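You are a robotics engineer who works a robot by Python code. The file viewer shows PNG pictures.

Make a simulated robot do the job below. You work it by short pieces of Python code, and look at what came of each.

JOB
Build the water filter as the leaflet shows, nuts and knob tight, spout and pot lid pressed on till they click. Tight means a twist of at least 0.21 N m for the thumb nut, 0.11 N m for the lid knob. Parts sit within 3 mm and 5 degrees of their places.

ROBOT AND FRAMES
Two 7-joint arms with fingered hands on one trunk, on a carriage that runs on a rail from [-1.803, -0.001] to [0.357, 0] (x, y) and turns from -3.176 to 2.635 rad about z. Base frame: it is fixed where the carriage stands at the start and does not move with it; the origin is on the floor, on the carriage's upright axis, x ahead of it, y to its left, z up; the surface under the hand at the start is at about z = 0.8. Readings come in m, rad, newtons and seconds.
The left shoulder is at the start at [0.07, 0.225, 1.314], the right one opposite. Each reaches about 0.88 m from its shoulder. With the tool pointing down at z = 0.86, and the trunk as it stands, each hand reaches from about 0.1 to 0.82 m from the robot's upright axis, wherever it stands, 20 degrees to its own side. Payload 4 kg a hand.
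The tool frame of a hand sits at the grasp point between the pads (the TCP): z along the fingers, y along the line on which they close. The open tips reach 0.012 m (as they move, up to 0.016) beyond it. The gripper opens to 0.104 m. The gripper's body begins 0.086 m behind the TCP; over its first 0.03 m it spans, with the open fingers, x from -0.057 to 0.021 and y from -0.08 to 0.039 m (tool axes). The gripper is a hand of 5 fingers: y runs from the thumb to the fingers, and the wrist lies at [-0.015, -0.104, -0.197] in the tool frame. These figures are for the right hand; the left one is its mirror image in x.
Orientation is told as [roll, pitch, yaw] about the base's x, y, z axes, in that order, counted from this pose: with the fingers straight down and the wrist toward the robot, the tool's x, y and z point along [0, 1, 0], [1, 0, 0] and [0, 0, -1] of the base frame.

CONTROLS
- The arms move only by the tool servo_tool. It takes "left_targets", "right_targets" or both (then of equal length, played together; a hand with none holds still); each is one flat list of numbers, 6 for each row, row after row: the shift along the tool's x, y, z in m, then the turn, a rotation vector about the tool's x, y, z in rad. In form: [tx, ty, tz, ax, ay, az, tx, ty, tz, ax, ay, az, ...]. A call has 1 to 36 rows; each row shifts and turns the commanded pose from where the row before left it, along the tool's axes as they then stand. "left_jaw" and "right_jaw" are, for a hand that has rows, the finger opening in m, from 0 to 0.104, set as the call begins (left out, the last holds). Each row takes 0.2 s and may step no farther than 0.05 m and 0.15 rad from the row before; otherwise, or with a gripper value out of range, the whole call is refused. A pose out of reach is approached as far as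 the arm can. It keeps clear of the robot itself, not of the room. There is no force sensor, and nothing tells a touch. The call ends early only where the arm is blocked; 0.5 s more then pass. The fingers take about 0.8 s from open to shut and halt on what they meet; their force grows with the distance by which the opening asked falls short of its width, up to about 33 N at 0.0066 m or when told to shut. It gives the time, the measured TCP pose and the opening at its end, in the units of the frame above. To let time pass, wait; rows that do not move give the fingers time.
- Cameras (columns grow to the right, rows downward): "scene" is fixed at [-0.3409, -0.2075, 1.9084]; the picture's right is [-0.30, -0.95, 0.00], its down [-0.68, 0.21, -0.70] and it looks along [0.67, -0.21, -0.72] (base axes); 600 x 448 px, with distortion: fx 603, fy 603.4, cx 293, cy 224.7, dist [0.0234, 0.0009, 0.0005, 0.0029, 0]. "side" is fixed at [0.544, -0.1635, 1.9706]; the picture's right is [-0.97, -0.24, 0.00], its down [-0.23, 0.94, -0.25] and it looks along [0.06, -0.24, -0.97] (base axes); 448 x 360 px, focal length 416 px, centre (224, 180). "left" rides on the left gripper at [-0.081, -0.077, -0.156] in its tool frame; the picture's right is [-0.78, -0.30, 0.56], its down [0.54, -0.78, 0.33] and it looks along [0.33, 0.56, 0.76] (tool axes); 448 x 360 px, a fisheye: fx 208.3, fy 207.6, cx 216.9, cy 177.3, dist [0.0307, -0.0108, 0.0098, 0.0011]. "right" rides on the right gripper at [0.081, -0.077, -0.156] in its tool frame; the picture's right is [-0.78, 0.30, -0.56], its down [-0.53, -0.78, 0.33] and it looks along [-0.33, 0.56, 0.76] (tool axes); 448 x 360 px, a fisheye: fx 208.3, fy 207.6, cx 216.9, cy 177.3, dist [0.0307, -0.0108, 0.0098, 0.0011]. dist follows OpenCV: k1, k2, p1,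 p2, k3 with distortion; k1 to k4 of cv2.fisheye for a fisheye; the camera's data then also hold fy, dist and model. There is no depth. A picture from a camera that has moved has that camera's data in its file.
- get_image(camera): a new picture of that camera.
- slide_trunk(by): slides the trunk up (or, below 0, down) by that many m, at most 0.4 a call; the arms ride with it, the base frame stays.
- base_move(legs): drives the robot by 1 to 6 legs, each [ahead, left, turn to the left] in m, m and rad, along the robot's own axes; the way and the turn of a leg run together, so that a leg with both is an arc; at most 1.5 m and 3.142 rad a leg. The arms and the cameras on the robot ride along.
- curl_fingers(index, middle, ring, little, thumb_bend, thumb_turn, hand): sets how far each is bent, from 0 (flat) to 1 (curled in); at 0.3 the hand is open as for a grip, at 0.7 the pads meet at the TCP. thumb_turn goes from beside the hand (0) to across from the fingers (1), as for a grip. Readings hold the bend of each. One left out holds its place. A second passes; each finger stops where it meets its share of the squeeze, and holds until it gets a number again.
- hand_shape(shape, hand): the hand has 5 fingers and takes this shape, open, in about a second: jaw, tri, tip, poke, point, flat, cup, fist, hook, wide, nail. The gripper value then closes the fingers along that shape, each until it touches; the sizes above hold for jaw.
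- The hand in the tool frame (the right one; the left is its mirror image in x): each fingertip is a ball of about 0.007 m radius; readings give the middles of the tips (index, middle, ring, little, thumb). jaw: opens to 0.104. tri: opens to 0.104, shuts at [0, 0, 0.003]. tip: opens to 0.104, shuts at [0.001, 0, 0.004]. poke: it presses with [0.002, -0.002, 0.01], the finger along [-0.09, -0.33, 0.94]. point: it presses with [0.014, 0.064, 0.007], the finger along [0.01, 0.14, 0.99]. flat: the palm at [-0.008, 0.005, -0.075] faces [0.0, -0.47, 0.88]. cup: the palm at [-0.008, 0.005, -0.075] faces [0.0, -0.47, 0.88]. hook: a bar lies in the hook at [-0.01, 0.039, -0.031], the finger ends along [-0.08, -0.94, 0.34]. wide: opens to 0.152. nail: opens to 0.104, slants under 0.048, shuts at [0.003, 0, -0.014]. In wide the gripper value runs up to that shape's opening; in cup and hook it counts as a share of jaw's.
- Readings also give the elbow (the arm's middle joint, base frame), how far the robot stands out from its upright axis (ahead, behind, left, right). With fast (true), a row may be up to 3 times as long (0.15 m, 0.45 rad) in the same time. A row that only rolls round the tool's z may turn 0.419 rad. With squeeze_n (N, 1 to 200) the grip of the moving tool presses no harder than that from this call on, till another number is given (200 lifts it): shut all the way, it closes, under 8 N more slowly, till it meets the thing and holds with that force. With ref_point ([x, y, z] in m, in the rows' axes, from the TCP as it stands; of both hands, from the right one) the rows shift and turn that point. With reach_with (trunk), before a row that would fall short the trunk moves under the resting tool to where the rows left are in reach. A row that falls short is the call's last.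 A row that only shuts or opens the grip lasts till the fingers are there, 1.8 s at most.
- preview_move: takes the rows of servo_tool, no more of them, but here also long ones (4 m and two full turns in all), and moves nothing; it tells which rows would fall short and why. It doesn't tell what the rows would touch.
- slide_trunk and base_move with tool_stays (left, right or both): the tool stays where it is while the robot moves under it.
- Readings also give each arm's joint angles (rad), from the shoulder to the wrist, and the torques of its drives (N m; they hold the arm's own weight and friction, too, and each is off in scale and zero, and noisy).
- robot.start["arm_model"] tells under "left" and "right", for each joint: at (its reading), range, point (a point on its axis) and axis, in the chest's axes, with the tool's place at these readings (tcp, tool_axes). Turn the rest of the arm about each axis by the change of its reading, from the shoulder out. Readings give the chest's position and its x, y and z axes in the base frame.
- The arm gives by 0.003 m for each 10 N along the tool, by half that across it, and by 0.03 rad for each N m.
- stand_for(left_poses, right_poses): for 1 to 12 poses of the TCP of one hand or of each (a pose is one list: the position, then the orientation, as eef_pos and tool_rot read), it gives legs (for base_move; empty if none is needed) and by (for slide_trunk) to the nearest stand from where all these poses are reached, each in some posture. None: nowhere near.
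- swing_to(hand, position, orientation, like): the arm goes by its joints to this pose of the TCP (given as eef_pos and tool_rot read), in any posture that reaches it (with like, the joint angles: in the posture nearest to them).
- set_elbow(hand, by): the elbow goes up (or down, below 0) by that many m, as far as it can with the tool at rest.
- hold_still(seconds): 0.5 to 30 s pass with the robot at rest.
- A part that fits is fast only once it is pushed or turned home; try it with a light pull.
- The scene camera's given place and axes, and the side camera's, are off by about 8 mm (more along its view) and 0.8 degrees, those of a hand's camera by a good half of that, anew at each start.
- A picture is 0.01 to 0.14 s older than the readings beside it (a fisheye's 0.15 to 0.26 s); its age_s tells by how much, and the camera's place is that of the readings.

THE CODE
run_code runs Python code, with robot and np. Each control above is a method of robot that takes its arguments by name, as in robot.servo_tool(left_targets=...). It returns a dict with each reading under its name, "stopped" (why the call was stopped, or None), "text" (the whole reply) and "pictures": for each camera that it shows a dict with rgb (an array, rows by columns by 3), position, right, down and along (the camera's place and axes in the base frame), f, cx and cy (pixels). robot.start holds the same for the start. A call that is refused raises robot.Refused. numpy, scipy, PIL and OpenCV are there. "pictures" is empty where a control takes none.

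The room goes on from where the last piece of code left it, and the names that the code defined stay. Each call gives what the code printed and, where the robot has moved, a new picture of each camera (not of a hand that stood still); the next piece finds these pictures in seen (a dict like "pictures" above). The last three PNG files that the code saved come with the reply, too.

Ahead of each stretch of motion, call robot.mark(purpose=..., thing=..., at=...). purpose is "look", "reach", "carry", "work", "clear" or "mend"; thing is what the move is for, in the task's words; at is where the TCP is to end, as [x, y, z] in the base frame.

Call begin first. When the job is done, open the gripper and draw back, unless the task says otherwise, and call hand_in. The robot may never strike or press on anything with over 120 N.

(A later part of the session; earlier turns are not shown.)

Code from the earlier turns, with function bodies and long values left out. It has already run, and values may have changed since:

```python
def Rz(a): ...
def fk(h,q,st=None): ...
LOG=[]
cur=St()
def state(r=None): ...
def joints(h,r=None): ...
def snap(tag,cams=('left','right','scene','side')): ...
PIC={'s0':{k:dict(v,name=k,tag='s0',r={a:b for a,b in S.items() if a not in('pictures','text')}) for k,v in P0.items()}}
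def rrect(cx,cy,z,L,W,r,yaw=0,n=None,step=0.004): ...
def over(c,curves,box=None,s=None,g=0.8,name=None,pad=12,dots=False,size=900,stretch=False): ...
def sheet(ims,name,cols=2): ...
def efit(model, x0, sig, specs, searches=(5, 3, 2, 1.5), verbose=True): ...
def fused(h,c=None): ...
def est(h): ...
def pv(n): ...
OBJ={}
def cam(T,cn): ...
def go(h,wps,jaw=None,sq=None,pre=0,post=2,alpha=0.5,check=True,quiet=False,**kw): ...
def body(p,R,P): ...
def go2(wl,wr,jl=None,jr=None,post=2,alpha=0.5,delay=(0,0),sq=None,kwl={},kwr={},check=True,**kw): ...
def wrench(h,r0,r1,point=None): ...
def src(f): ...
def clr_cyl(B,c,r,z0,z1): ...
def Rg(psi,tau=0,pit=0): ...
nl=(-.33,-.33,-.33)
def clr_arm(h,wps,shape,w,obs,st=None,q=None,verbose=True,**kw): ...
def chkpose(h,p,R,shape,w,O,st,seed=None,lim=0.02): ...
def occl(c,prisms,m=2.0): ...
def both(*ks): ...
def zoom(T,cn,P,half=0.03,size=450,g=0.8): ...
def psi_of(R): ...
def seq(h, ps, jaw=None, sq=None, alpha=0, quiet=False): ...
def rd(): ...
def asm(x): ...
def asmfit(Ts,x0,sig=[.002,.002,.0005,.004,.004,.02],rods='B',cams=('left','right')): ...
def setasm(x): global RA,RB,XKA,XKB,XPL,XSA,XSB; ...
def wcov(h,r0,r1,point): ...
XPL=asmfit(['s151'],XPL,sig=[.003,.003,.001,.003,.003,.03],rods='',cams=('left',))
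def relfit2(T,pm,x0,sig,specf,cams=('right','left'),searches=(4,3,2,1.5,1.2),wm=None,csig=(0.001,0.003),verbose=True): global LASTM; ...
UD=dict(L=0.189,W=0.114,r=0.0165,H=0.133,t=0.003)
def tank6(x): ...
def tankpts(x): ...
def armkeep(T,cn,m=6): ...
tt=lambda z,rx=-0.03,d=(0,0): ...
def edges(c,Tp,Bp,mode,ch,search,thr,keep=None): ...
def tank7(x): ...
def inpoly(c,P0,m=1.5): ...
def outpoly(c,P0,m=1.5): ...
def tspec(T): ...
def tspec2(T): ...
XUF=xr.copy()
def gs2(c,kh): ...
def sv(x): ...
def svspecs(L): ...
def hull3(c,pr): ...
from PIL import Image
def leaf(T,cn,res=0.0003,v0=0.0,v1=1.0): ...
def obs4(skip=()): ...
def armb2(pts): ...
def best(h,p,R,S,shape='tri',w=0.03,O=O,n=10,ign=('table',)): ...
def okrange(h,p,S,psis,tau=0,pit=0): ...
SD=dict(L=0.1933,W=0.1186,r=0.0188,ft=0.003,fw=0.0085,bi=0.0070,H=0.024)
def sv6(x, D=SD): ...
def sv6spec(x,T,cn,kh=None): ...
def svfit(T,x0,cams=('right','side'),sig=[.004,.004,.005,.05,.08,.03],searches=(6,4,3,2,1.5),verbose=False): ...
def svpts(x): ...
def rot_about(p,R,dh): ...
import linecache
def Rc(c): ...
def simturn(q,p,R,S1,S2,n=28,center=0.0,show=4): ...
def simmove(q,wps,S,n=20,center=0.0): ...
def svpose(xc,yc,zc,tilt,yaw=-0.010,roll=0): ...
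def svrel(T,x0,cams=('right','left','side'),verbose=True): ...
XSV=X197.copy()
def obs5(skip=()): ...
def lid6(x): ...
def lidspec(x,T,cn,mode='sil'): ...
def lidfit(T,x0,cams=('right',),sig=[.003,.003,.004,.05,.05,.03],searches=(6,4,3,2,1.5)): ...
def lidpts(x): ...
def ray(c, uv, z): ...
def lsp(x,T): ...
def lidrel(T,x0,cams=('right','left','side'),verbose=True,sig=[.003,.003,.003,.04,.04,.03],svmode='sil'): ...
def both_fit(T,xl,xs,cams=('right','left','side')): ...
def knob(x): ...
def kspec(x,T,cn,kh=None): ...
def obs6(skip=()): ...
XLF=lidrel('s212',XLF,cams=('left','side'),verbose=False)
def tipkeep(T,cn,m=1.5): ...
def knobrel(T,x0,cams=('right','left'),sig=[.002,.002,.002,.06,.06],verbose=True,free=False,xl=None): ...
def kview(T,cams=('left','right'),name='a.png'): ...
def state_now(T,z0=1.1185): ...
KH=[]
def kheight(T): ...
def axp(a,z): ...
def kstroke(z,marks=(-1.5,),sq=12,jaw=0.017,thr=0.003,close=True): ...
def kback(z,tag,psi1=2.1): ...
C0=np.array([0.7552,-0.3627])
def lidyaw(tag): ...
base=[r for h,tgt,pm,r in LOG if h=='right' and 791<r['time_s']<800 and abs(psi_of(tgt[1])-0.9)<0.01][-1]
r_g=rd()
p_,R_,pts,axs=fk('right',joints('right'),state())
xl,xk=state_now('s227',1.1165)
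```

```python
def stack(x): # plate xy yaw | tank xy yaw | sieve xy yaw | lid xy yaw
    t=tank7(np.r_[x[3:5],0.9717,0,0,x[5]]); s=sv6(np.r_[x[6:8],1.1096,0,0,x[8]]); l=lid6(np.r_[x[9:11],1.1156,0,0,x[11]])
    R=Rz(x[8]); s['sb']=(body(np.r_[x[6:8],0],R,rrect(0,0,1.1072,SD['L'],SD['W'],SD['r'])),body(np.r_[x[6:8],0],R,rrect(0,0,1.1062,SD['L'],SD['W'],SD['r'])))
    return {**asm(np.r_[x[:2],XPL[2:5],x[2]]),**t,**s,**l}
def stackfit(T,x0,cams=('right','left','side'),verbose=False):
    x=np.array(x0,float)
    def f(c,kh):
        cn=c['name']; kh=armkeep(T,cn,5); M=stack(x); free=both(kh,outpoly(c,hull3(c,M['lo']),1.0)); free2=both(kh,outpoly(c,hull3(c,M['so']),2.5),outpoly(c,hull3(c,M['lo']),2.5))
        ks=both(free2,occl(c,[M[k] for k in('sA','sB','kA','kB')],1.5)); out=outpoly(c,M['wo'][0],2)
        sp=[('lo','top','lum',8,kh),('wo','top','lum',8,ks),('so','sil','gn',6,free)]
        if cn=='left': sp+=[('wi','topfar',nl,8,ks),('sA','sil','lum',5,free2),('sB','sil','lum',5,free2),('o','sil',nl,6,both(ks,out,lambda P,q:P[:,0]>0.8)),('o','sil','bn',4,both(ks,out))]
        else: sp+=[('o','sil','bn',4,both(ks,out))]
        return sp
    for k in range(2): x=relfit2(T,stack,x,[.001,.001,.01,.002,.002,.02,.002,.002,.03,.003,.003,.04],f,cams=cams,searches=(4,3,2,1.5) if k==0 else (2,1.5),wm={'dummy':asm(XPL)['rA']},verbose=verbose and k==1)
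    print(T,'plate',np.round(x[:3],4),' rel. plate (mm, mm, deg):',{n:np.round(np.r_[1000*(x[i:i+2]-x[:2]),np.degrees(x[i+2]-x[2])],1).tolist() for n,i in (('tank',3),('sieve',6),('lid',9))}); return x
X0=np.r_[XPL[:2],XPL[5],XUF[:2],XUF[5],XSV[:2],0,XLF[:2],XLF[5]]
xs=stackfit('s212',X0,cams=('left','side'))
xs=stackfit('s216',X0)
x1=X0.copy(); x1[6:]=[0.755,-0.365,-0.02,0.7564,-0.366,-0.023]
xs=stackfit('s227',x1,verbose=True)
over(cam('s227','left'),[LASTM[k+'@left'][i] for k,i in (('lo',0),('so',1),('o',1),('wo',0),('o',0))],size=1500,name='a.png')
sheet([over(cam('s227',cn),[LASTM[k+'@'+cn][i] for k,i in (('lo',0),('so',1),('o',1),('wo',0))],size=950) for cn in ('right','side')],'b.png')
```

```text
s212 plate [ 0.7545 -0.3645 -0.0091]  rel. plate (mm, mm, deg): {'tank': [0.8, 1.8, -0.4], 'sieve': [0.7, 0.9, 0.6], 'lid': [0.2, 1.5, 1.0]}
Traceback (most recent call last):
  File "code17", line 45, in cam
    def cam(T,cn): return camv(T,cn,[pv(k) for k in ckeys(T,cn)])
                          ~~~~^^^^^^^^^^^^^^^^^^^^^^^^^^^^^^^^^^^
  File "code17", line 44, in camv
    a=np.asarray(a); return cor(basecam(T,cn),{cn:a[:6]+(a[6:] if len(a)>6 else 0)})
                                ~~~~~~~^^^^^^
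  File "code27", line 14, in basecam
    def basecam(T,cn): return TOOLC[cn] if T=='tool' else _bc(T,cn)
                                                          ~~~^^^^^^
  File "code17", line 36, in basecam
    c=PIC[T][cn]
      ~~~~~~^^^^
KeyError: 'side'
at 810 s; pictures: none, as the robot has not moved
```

```python
xs=stackfit('s214',X0)
x1=X0.copy(); x1[6:]=[0.755,-0.365,-0.02,0.7564,-0.366,-0.023]
xs=stackfit('s227',x1,verbose=True)
over(cam('s227','left'),[LASTM[k+'@left'][i] for k,i in (('lo',0),('so',1),('o',1),('wo',0),('o',0))],size=1500,name='a.png')
sheet([over(cam('s227',cn),[LASTM[k+'@'+cn][i] for k,i in (('lo',0),('so',1),('o',1),('wo',0))],size=950) for cn in ('right','side')],'b.png')
sheet([Image.fromarray(cam(T,'left')['rgb']).crop((225,60,415,270)).resize((950,1050),Image.BICUBIC) for T in ('s214','s227')],'c.png')
```

```text
s214 plate [ 0.7547 -0.3654 -0.0095]  rel. plate (mm, mm, deg): {'tank': [-0.1, 1.0, 1.1], 'sieve': [0.5, 1.3, 0.6], 'lid': [0.1, 1.8, 1.0]}
x [ 0.7544 -0.3649 -0.0149  0.7547 -0.3658 -0.0141  0.756  -0.366  -0.0266  0.7558 -0.3664 -0.024  -0.0005 -0.001   0.0005 -0.0013 -0.0007 -0.0011  0.0005  0.0003 -0.0004 -0.0022 -0.0011  0.001
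  0.0001  0.0002  0.0006  0.0006  0.0004 -0.0001] 
sd [0.0006 0.0006 0.0033 0.0007 0.0007 0.01   0.0008 0.0006 0.0048 0.0005 0.0006 0.0026 0.0006 0.0007 0.0004 0.0025 0.0019 0.0024 0.0006 0.0006 0.0005 0.0015 0.0014 0.0021 0.0009 0.0009 0.0009 0.0012
 0.0012 0.0023] 
 [('s227', 'right', 'lo@right', 61, 0.05), ('s227', 'right', 'wo@right', 23, 0.14), ('s227', 'right', 'so@right', 0, None), ('s227', 'right', 'o@right', 0, None), ('s227', 'left', 'lo@left', 97, 0.09), ('s227', 'left', 'wo@left', 56, 0.17), ('s227', 'left', 'so@left', 38, 0.08), ('s227', 'left', 'wi@left', 21, 0.14), ('s227', 'left', 'sA@left', 45, 0.15), ('s227', 'left', 'sB@left', 22, 0.18), ('s227', 'left', 'o@left', 14, 0.46), ('s227', 'left', 'o@left', 28, 0.12), ('s227', 'side', 'lo@side', 74, 0.08), ('s227', 'side', 'wo@side', 60, 0.1), ('s227', 'side', 'so@side', 0, None), ('s227', 'side', 'o@side', 5, 0.05)]
s227 plate [ 0.7544 -0.3649 -0.0149]  rel. plate (mm, mm, deg): {'tank': [0.4, -0.9, 0.0], 'sieve': [1.6, -1.1, -0.7], 'lid': [1.5, -1.5, -0.5]}
at 810 s; pictures: a.png, b.png, c.png
```

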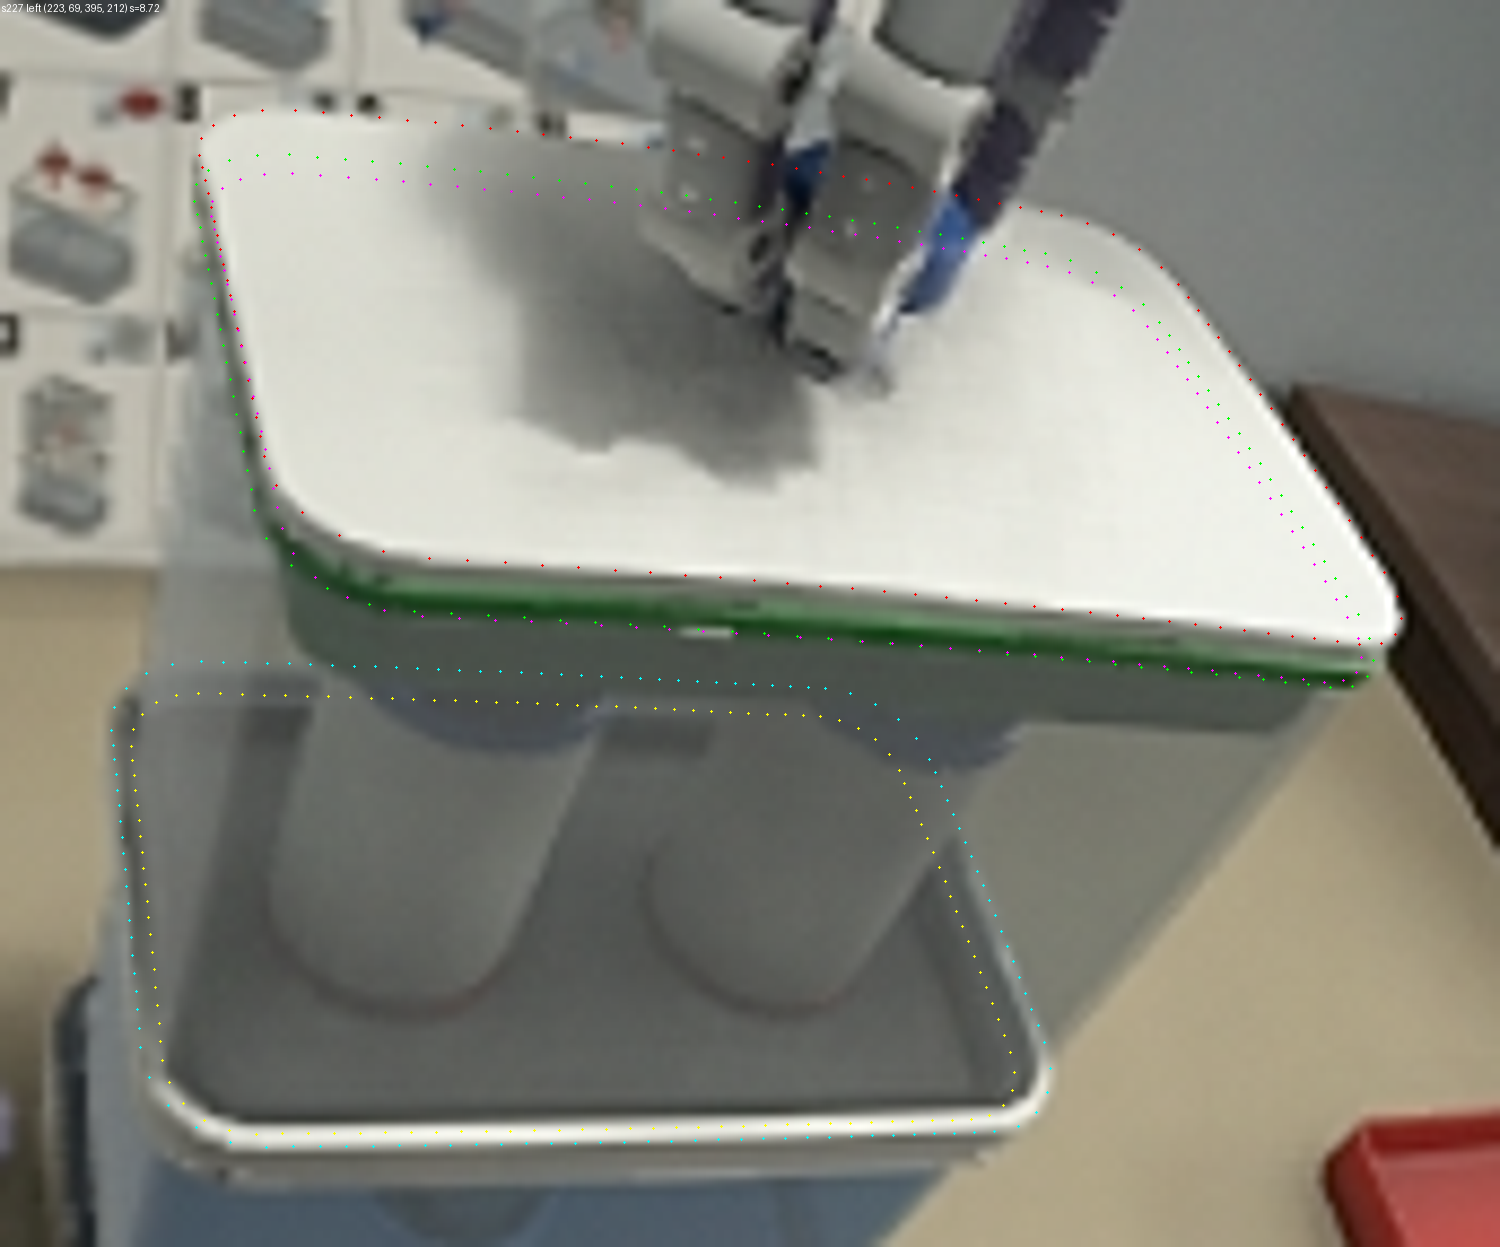

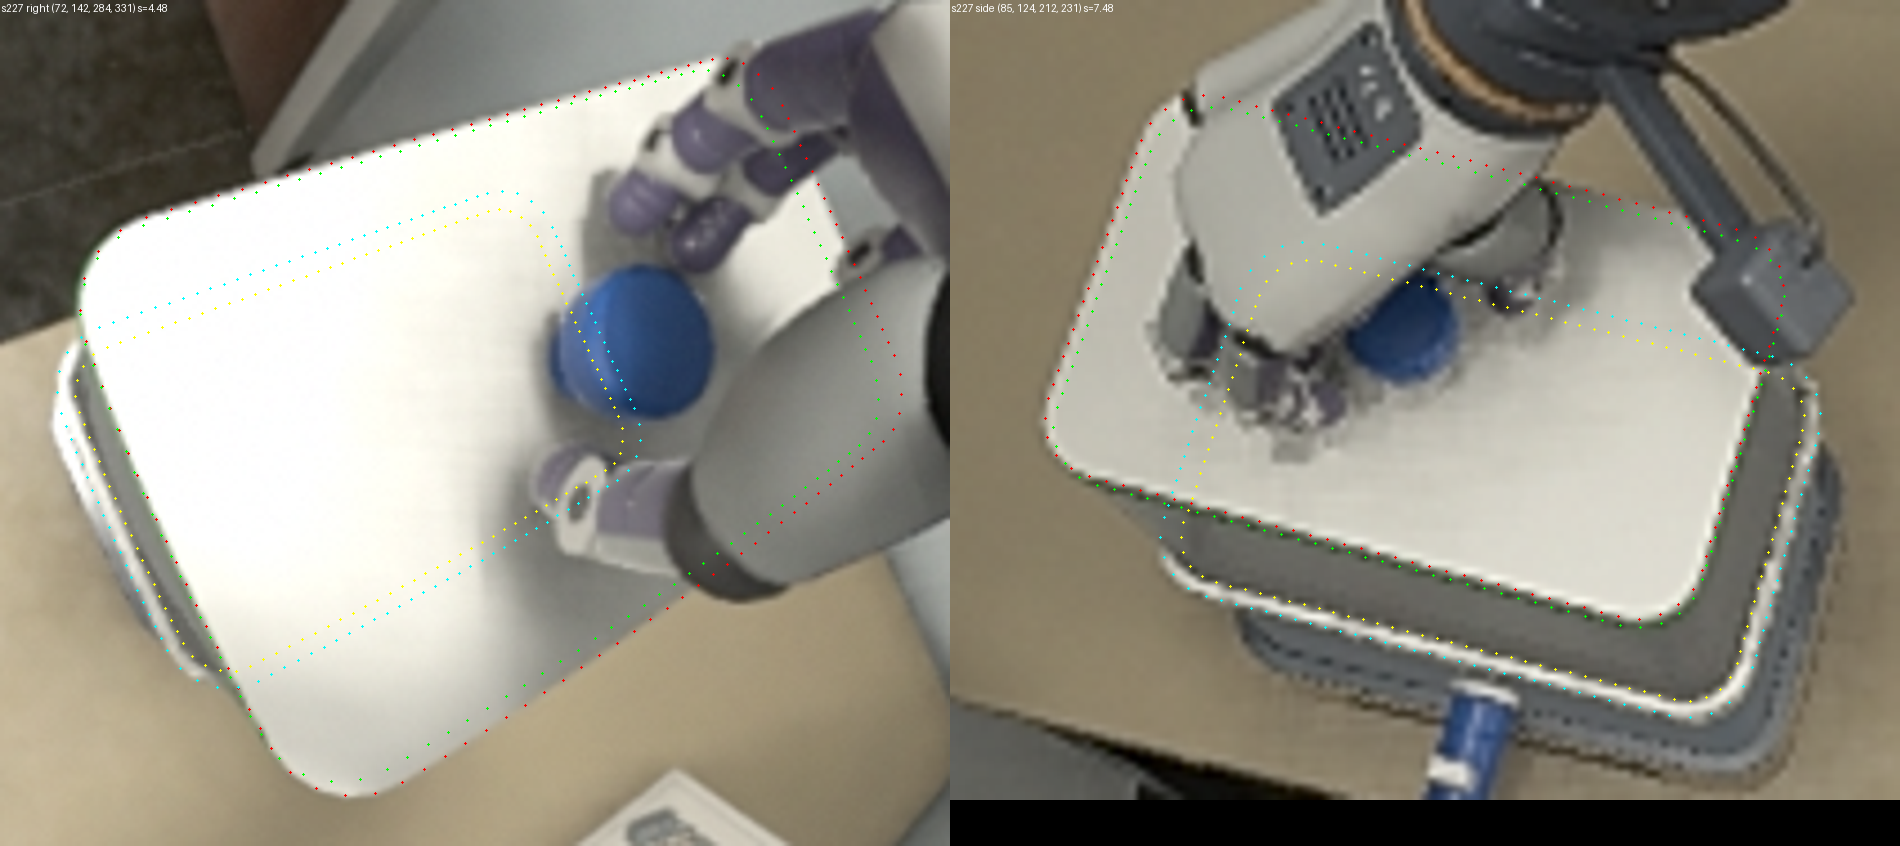

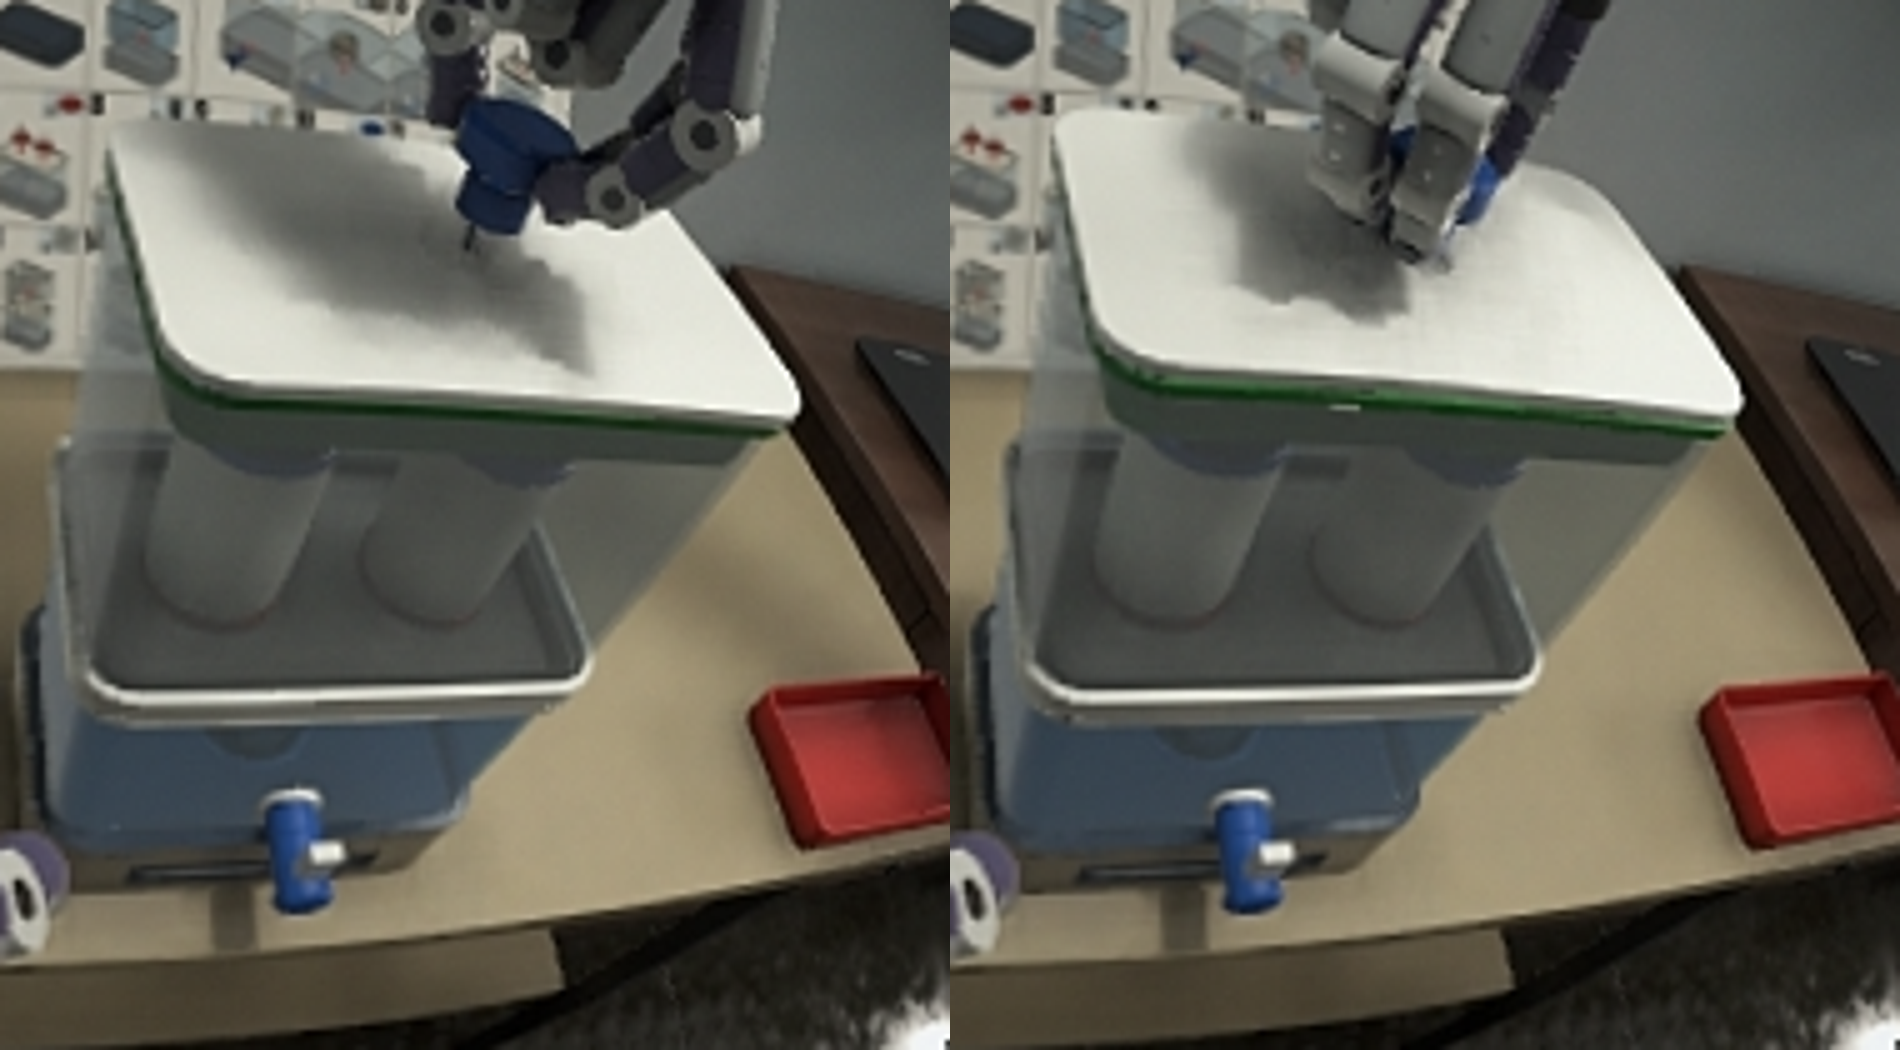

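```python
ST0=np.array([pv(k) for k in OBJ['stand']['keys']]); print(ST0,OBJ['stand']['ch'],OBJ['stand']['thr'])
def lower(x):
    h,L,W_,r=ST0[3:7]
    return {'st':(rrect(x[0],x[1],0.8015+h,L,W_,r,x[2]),rrect(x[0],x[1],0.8015,L,W_,r,x[2])),'lt':(rrect(x[3],x[4],0.9604,0.1889,0.1141,0.0162,x[5]),rrect(x[3],x[4],0.856,0.1889,0.1141,0.0162,x[5]))}
WP=asm(XPL)
def lowfit(T,cams,x0=np.r_[0.7543,-0.365,-0.006,0.7543,-0.3644,-0.006]):
    x=np.array(x0)
    def f(c,kh):
        cn=c['name']; kh=armkeep(T,cn,5); M=lower(x); up=outpoly(c,hull3(c,lid6(XLF)['lo']),3); pl=outpoly(c,hull3(c,WP['wo']),2)
        ut=outpoly(c,hull3(c,tank7(XUF)['o']),1); sp_=outpoly(c,hull3(c,(rrect(0.754,-0.285,0.915,0.035,0.05,0.005),rrect(0.754,-0.285,0.855,0.035,0.05,0.005))),2)
        return [('wo','top','lum',8,both(kh,up,occl(c,[WP[k] for k in('sA','sB','kA','kB')],1.5))),('st','sil',nl,8,both(kh,up,pl,sp_,outpoly(c,hull3(c,M['lt']),2))),('lt','sil','bn',6,both(kh,up,pl,sp_,outpoly(c,hull3(c,M['st']),1)))]
    x=relfit2(T,lower,x,[.003,.003,.02,.002,.002,.02],f,cams=cams,searches=(4,3,2,1.5),wm=WP,verbose=False)
    print(T,'stand-plate mm',np.round(1000*(x[:2]-XPL[:2]),1),'deg %.1f'%np.degrees(x[2]-XPL[5]),'ltank-plate',np.round(1000*(x[3:5]-XPL[:2]),1)); return x
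for T in ('s180','s181','s192','s193','s194','s197','s212','s214','s227'):
    try: xl_=lowfit(T,tuple(cn for cn in ('left','right','side','scene') if cn in PIC[T] and not (cn=='left' and T in('s192',)) and not (cn=='right' and T in ('s212','s227'))))
    except Exception as e: print(T,e)
    if T=='s193': sheet([over(cam(T,cn),[LASTM[k+'@'+cn][i] for k,i in (('st',0),('st',1),('lt',1),('wo',0))],size=800) for cn in ('left','right','side','scene')],'a.png')
```

```text
[ 0.7538 -0.3659  0.0017  0.0572  0.2049  0.1284  0.0254  0.8013] blue 5
s180 stand-plate mm [-0.4 -1. ] deg 0.5 ltank-plate [ 0.5 -0.9]
s181 stand-plate mm [-0.1 -0.7] deg 0.4 ltank-plate [ 0.1 -1.7]
s192 stand-plate mm [-0.3  4.3] deg 0.7 ltank-plate [ 0.5 -0.8]
s193 stand-plate mm [-0.2  0.1] deg 0.5 ltank-plate [ 0.5 -1. ]
s194 stand-plate mm [ 0.9 -0.2] deg 0.5 ltank-plate [ 2.3 -0.2]
s197 stand-plate mm [-0.6 -0.3] deg 0.6 ltank-plate [ 0.4 -1.3]
s212 stand-plate mm [-0.4 -0.5] deg 0.5 ltank-plate [ 1.5 -1. ]
s214 stand-plate mm [-0.4 -0.1] deg 0.7 ltank-plate [ 2.7 -0.9]
s227 stand-plate mm [-0.1 -0.5] deg 0.9 ltank-plate [ 2.7 -1.3]
at 810 s; pictures: a.png
```

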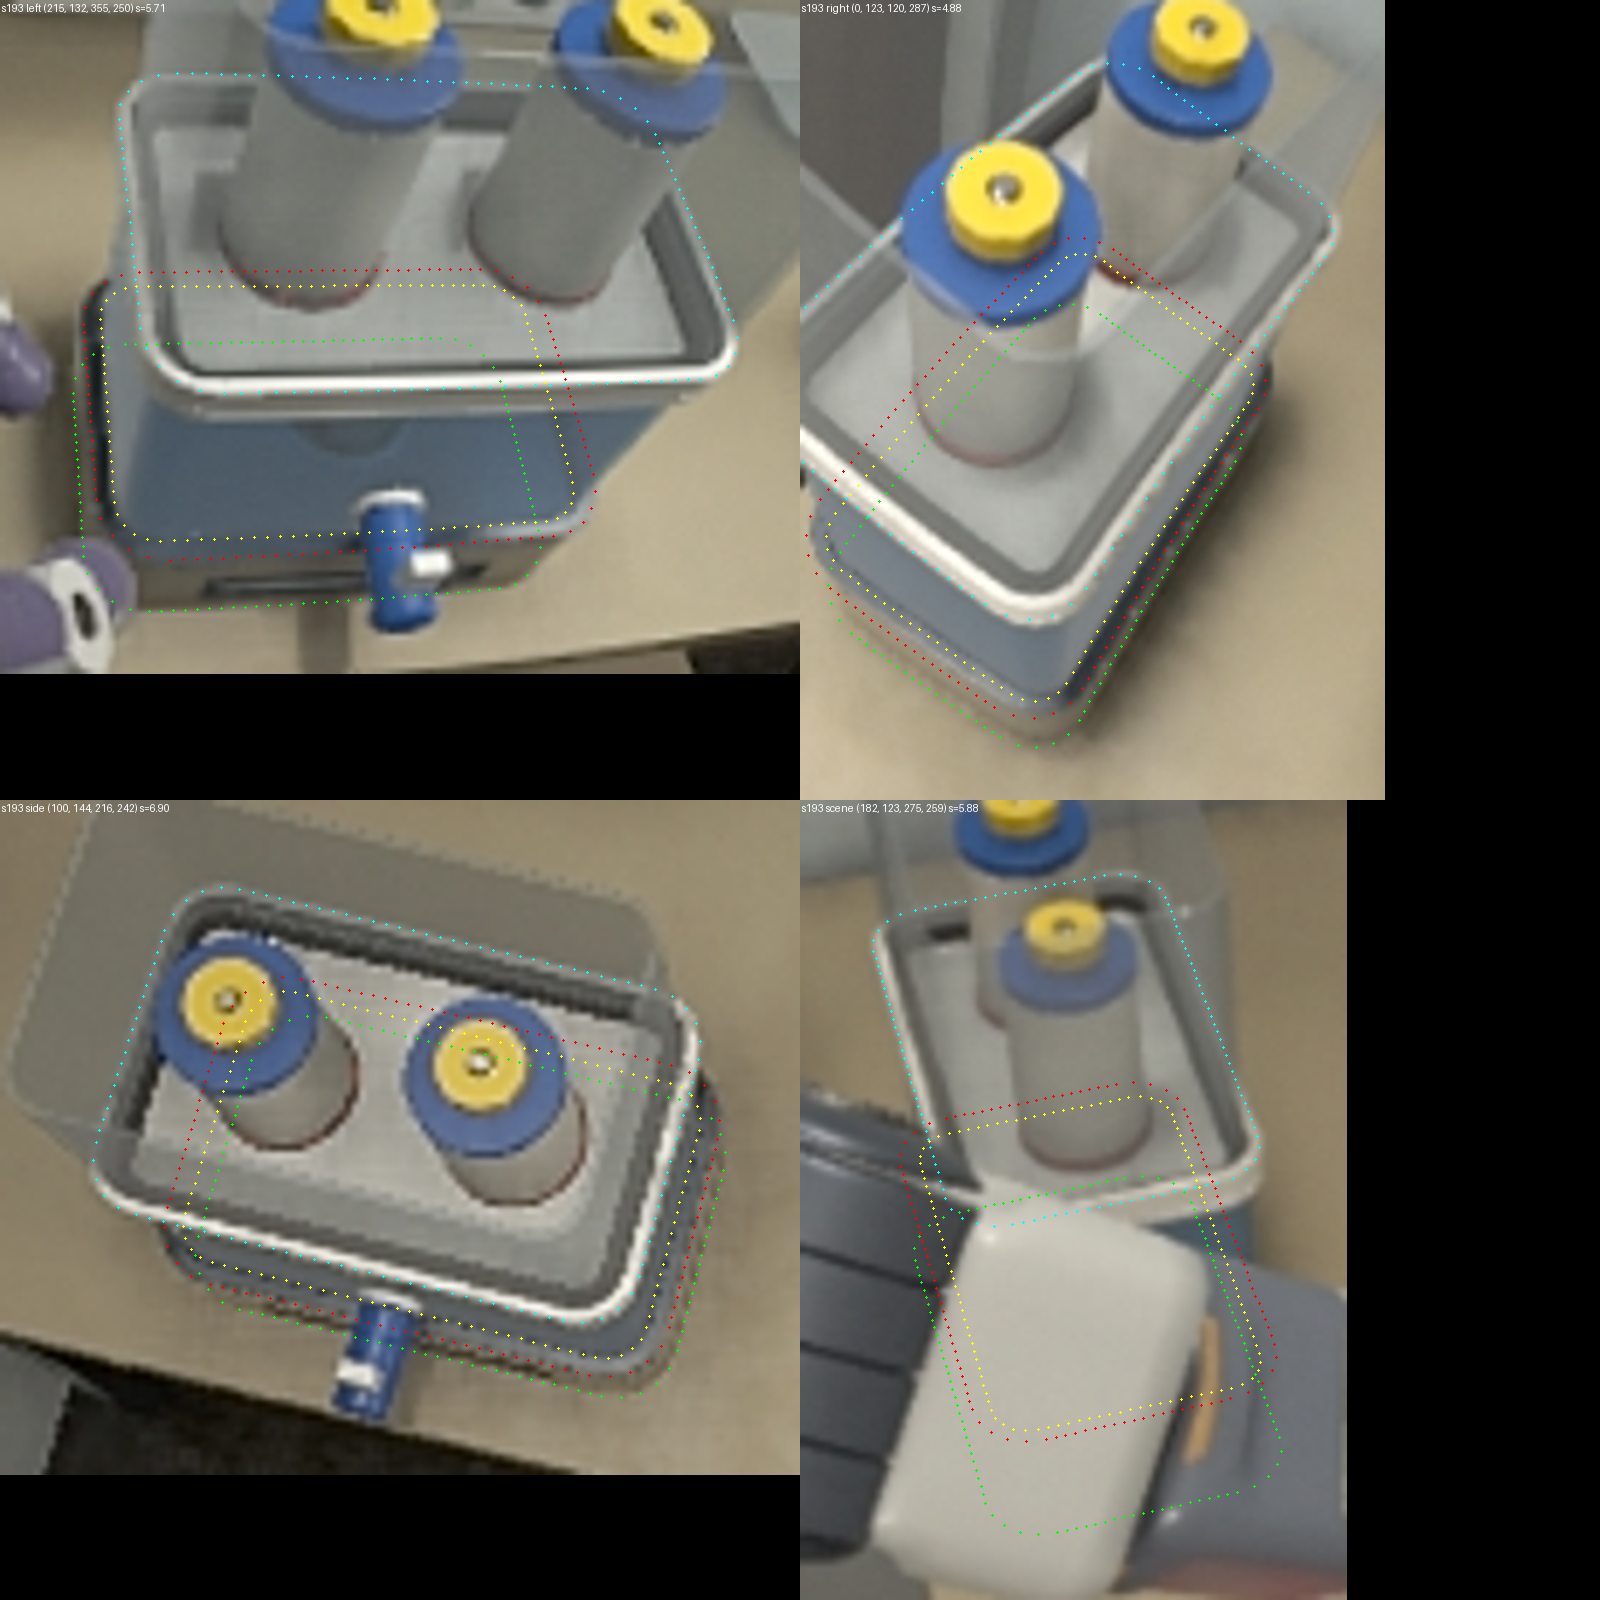

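```python
pm,Rm=fused('right',PIC['s227']['right'])
x=efit(knob,np.r_[0.756,-0.366,1.1165,0,0],[.004,.004,.0005,0,0],kspec(np.r_[0.756,-0.366,1.1165,0,0],'s227','right',tipkeep('s227','right')),searches=(4,3,2,1.5),verbose=False)
kt=(x[:3]+[0,0,0.0205]-pm)@Rm; print('knob in tool',np.round(kt,4))
p,R=est('right'); d=R@np.r_[kt[0]-0.0003,kt[1]-0.0005,0]; print(d)
robot.mark(purpose='mend',thing='lid',at=[0.7542,-0.3648,1.14])
p1=p+d; p1[2]=1.1402
seq('right',[(p1,R)]*3,jaw=0.02,sq=9,quiet=True); r=cur.r; print(r['right_gripper_width'],[r['right_fingertips'][k] for k in (0,1,4)])
snap('s228',('left','right','side')); xs8=stackfit('s228',xs)
```

```text
knob in tool [-0.0013  0.0002  0.0018]
[ 0.0008 -0.0015  0.    ]
0.0275 [[0.0092, 0.0187, 0.0039], [-0.0082, 0.021, 0.0037], [-0.0002, -0.0197, 0.0024]]
s228 plate [ 0.7548 -0.3649 -0.015 ]  rel. plate (mm, mm, deg): {'tank': [0.1, -0.8, 0.3], 'sieve': [1.5, -1.1, -0.7], 'lid': [1.5, -1.5, -0.5]}
at 811 s; pictures: scene, right, side
```

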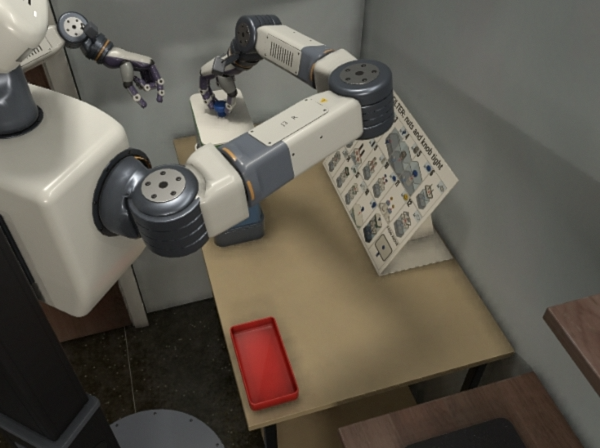

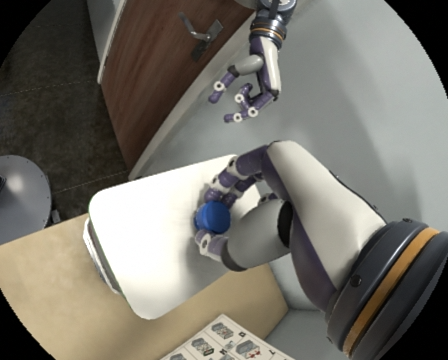

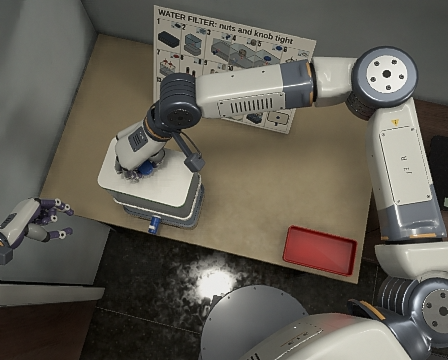

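```python
p,R=est('right')
seq('right',[(p+np.array([-0.0022,0.0019,0])*t,R) for t in (0.5,1,1,1,1)],quiet=True)
snap('s229',('left','right','side')); x_=xs8.copy(); x_[9:11]+=[-0.0015,0.0013]; xs9=stackfit('s229',x_); print(cur.r['right_fingertips'])
```

```text
s229 plate [ 0.7547 -0.3647 -0.0143]  rel. plate (mm, mm, deg): {'tank': [0.1, -0.6, 0.1], 'sieve': [0.5, -0.5, -0.6], 'lid': [-0.7, -0.2, -0.5]}
[[0.0092, 0.0187, 0.0039], [-0.0082, 0.021, 0.0037], [-0.0245, -0.0049, -0.0654], [-0.037, -0.0052, -0.0697], [-0.0002, -0.0197, 0.0024]]
at 813 s; pictures: scene, side
```

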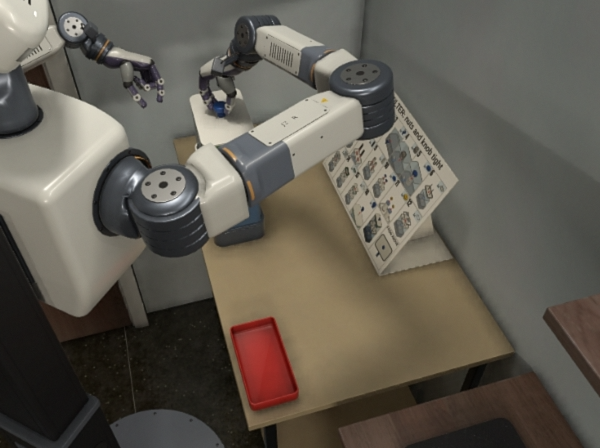

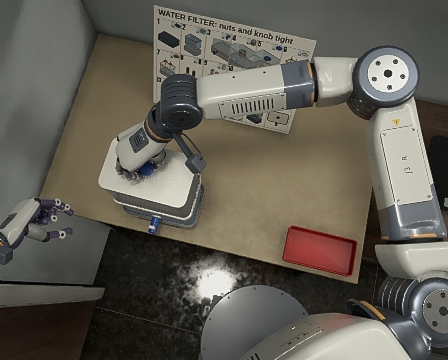

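```python
p,R=est('right'); O=obs6(('K','stud')); O['knob']=lambda B:clr_cyl(B,[0.754,-0.3648],0.016,1.11,1.144)
Wa=[(p+[0,0,0.045],R)]
Wb=[(np.array([0.66,-0.385,1.20]),Rg(0.45,0,-0.1)),(np.array([0.54,-0.42,1.12]),Rg(0.25,0,-0.3))]
clr_arm('right',Wa,'tri',0.05,O); q=clr_arm('right',Wa+Wb,'tri',0.05,O)
pl,Rl=est('left'); Wl=[(pl+[0.005,0.085,-0.02],Rl)]; clr_arm('left',Wl,'tip',0.06,O); print(chkpose('left',Wl[0][0],Rl,'tip',0.09,O,state(),lim=0.15)); print(chkpose('right',*Wb[-1],'tri',0.09,O,state(),seed=q,lim=0.15))
robot.mark(purpose='clear',thing='lid knob',at=[float(a) for a in Wb[-1][0]])
go('right',Wa,jaw=0.05,pre=2,post=0,alpha=0,v=0.025)
go2(Wl,Wb,jl=0.08,jr=0.08,post=3,alpha=0.5,kwl=dict(v=0.025))
snap('s230')
sheet([zoom('s230',cn,[0.7545,-0.3635,0.98],0.21,900) for cn in ('left','right','scene','side')],'a.png')
```

```text
right ikerr 0.000 qend [ 1.47  0.51 -1.32  1.63  1.7  -1.17 -0.33] q6 max 1.17 q4 max 1.64 elb [ 0.38 -0.53  1.32] {'top': (0.022, 8, array([ 0.751, -0.365,  1.148])), 'knob': (0.008, 17, array([ 0.751, -0.365,  1.148]))}
right ikerr 0.000 qend [ 0.76  1.4  -0.94  2.32  1.54 -0.59 -0.22] q6 max 1.14 q4 max 2.32 elb [ 0.07 -0.5   1.3 ] {'top': (0.024, 8, array([ 0.751, -0.365,  1.15 ])), 'knob': (0.008, 17, array([ 0.751, -0.365,  1.15 ]))}
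left ikerr 0.000 qend [ 0.48  1.07 -0.48  1.68  1.87 -1.14 -0.13] q6 max 1.14 q4 max 1.68 elb [0.83 0.27 1.2 ] {}
('ik 0.000', array([ 0.54,  1.12, -0.6 ,  1.68,  1.93, -1.08, -0.15]), array([0.84, 0.27, 1.22]), {'wall': (0.076, 77), 'utank': (0.13, 8), 'top': (0.13, 7)})
('ik 0.000', array([ 0.74,  1.4 , -0.92,  2.32,  1.53, -0.6 , -0.22]), array([ 0.07, -0.5 ,  1.29]), {'rodB': (0.133, 8), 'stB': (0.123, 8), 'nB': (0.124, 8), 'utank': (0.068, 17), 'top': (0.063, 17), 'knob': (0.147, 8)})
right 5 rows; at [ 0.7524 -0.3651  1.1845] err mm [ 1.2 -0.5 -0.7] rot [-0. -3.  5.] w 0.0501 q [1.745, 0.518, -1.691, 1.614, 1.967, -0.923, -0.419] elb [0.3699, -0.5292, 1.391] tq [17.02, -0.4, 8.71, -0.82, 0.3, 0.65, 0.21]
left 10 rows; at [ 0.9001 -0.1405  1.072 ] err mm [-0.3 -0.   1.6] rot [-0.  0. -1.] w 0.0797 q [0.567, 1.131, -0.635, 1.676, 1.946, -1.065, -0.166] elb [0.8391, 0.2701, 1.2228] tq [11.94, 9.51, 6.53, 1.88, 0.73, 0.58, 0.15]
right 10 rows; at [ 0.5399 -0.4203  1.1198] err mm [-0.1 -0.3 -0.2] rot [-1.  4.  6.] w 0.0786 q [1.618, 1.412, -1.866, 2.307, 1.59, -0.449, -0.223] elb [0.0788, -0.5043, 1.3427] tq [8.03, -2.01, 7.53, 1.2, 0.09, 0.91, 0.25]
at 817 s; pictures: scene, right, left, side, a.png
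```

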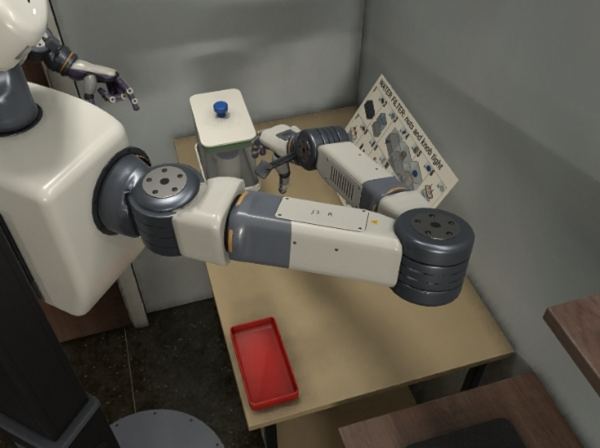

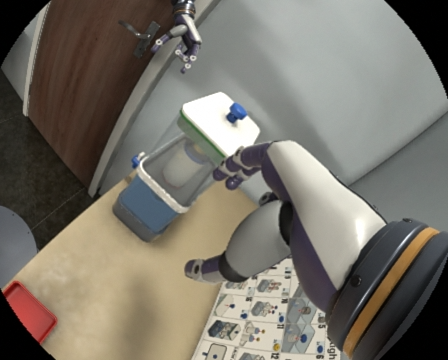

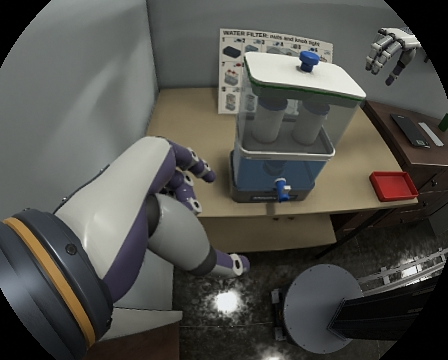

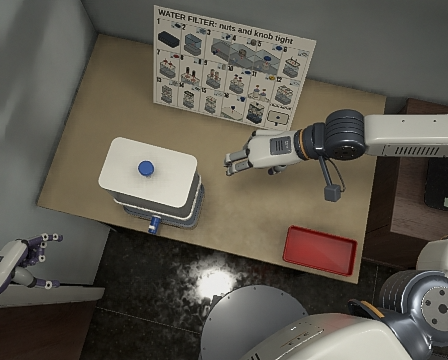

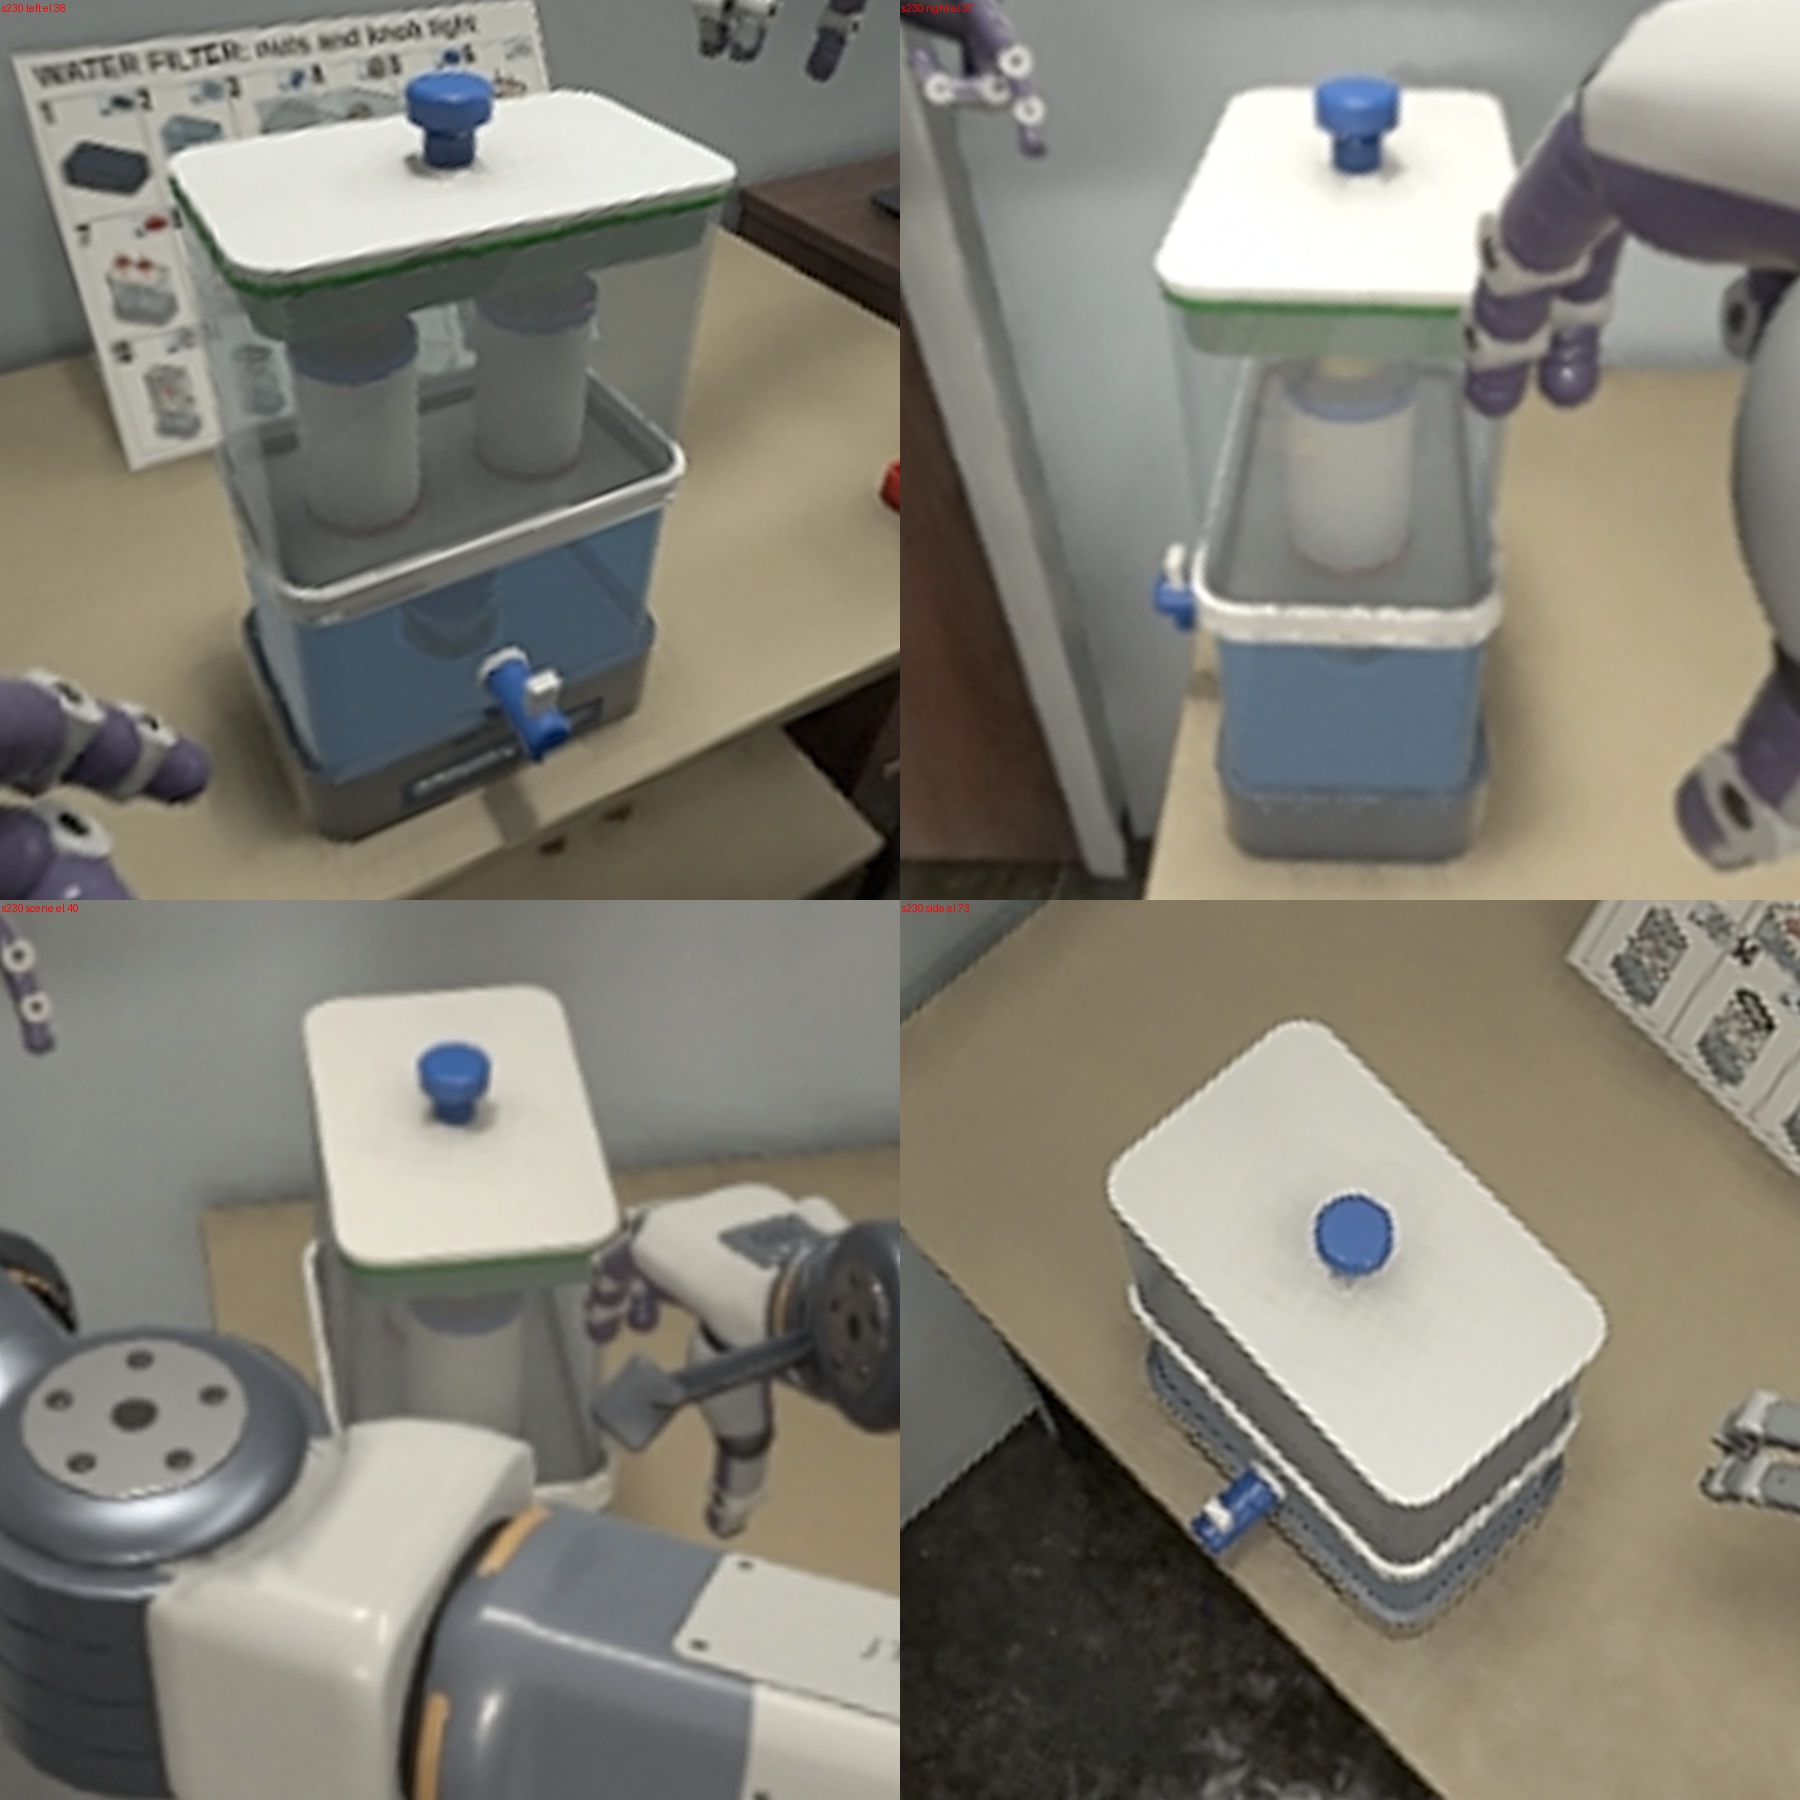

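```python
xf=stackfit('s230',xs9)
xl=lidrel('s230',np.r_[xf[9:11],1.1156,0,0,xf[11]],verbose=False)
xk=knobrel('s230',np.r_[xl[:2],1.1165,0,0],cams=('right','left','side','scene'),sig=[.001,.001,.002,.03,.03],verbose=False,xl=np.r_[xl[:2],1.1156,0,0,xl[5]])
lowfit('s230',('left','right','side'))
sheet([zoom('s230',cn,np.r_[xl[:2],1.125],0.03,600) for cn in ('left','right','scene')],'a.png',cols=3)
W=Image.new('RGB',(1800,1392))
for i,T in enumerate(('s0','s230')):
    W.paste(Image.fromarray(PIC[T]['scene']['rgb']).resize((900,672),Image.LANCZOS),(900*i,0)); W.paste(Image.fromarray(PIC[T]['side']['rgb']).resize((896,720),Image.LANCZOS),(900*i,672))
W.save('b.png')
sheet([zoom('s230','left',[0.754,-0.33,0.885],0.07,800,g=0.6),zoom('s230','right',[0.754,-0.33,0.885],0.09,800,g=0.7)],'c.png')
print(cur.r['left_gripper_width'], cur.r['right_gripper_width'])
```

```text
s230 plate [ 0.7535 -0.364  -0.0135]  rel. plate (mm, mm, deg): {'tank': [1.5, 0.1, -1.2], 'sieve': [0.5, -0.9, -0.6], 'lid': [-0.6, -0.7, -0.6]}
s230 [ 0.754  -0.365   1.1155] normal [-0.005  0.006  1.   ] yaw -0.023 rel sieve mm [-0.6 -1.6  5.9]
s230 knob foot rel. stud foot mm [-0.7 -1.7  2.1] tilt [-0.007  0.   ] []
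s230 stand-plate mm [ 0.3 -0.8] deg 0.6 ltank-plate [ 1.4 -1.8]
0.0797 0.0786
at 817 s; pictures: a.png, b.png, c.png
```

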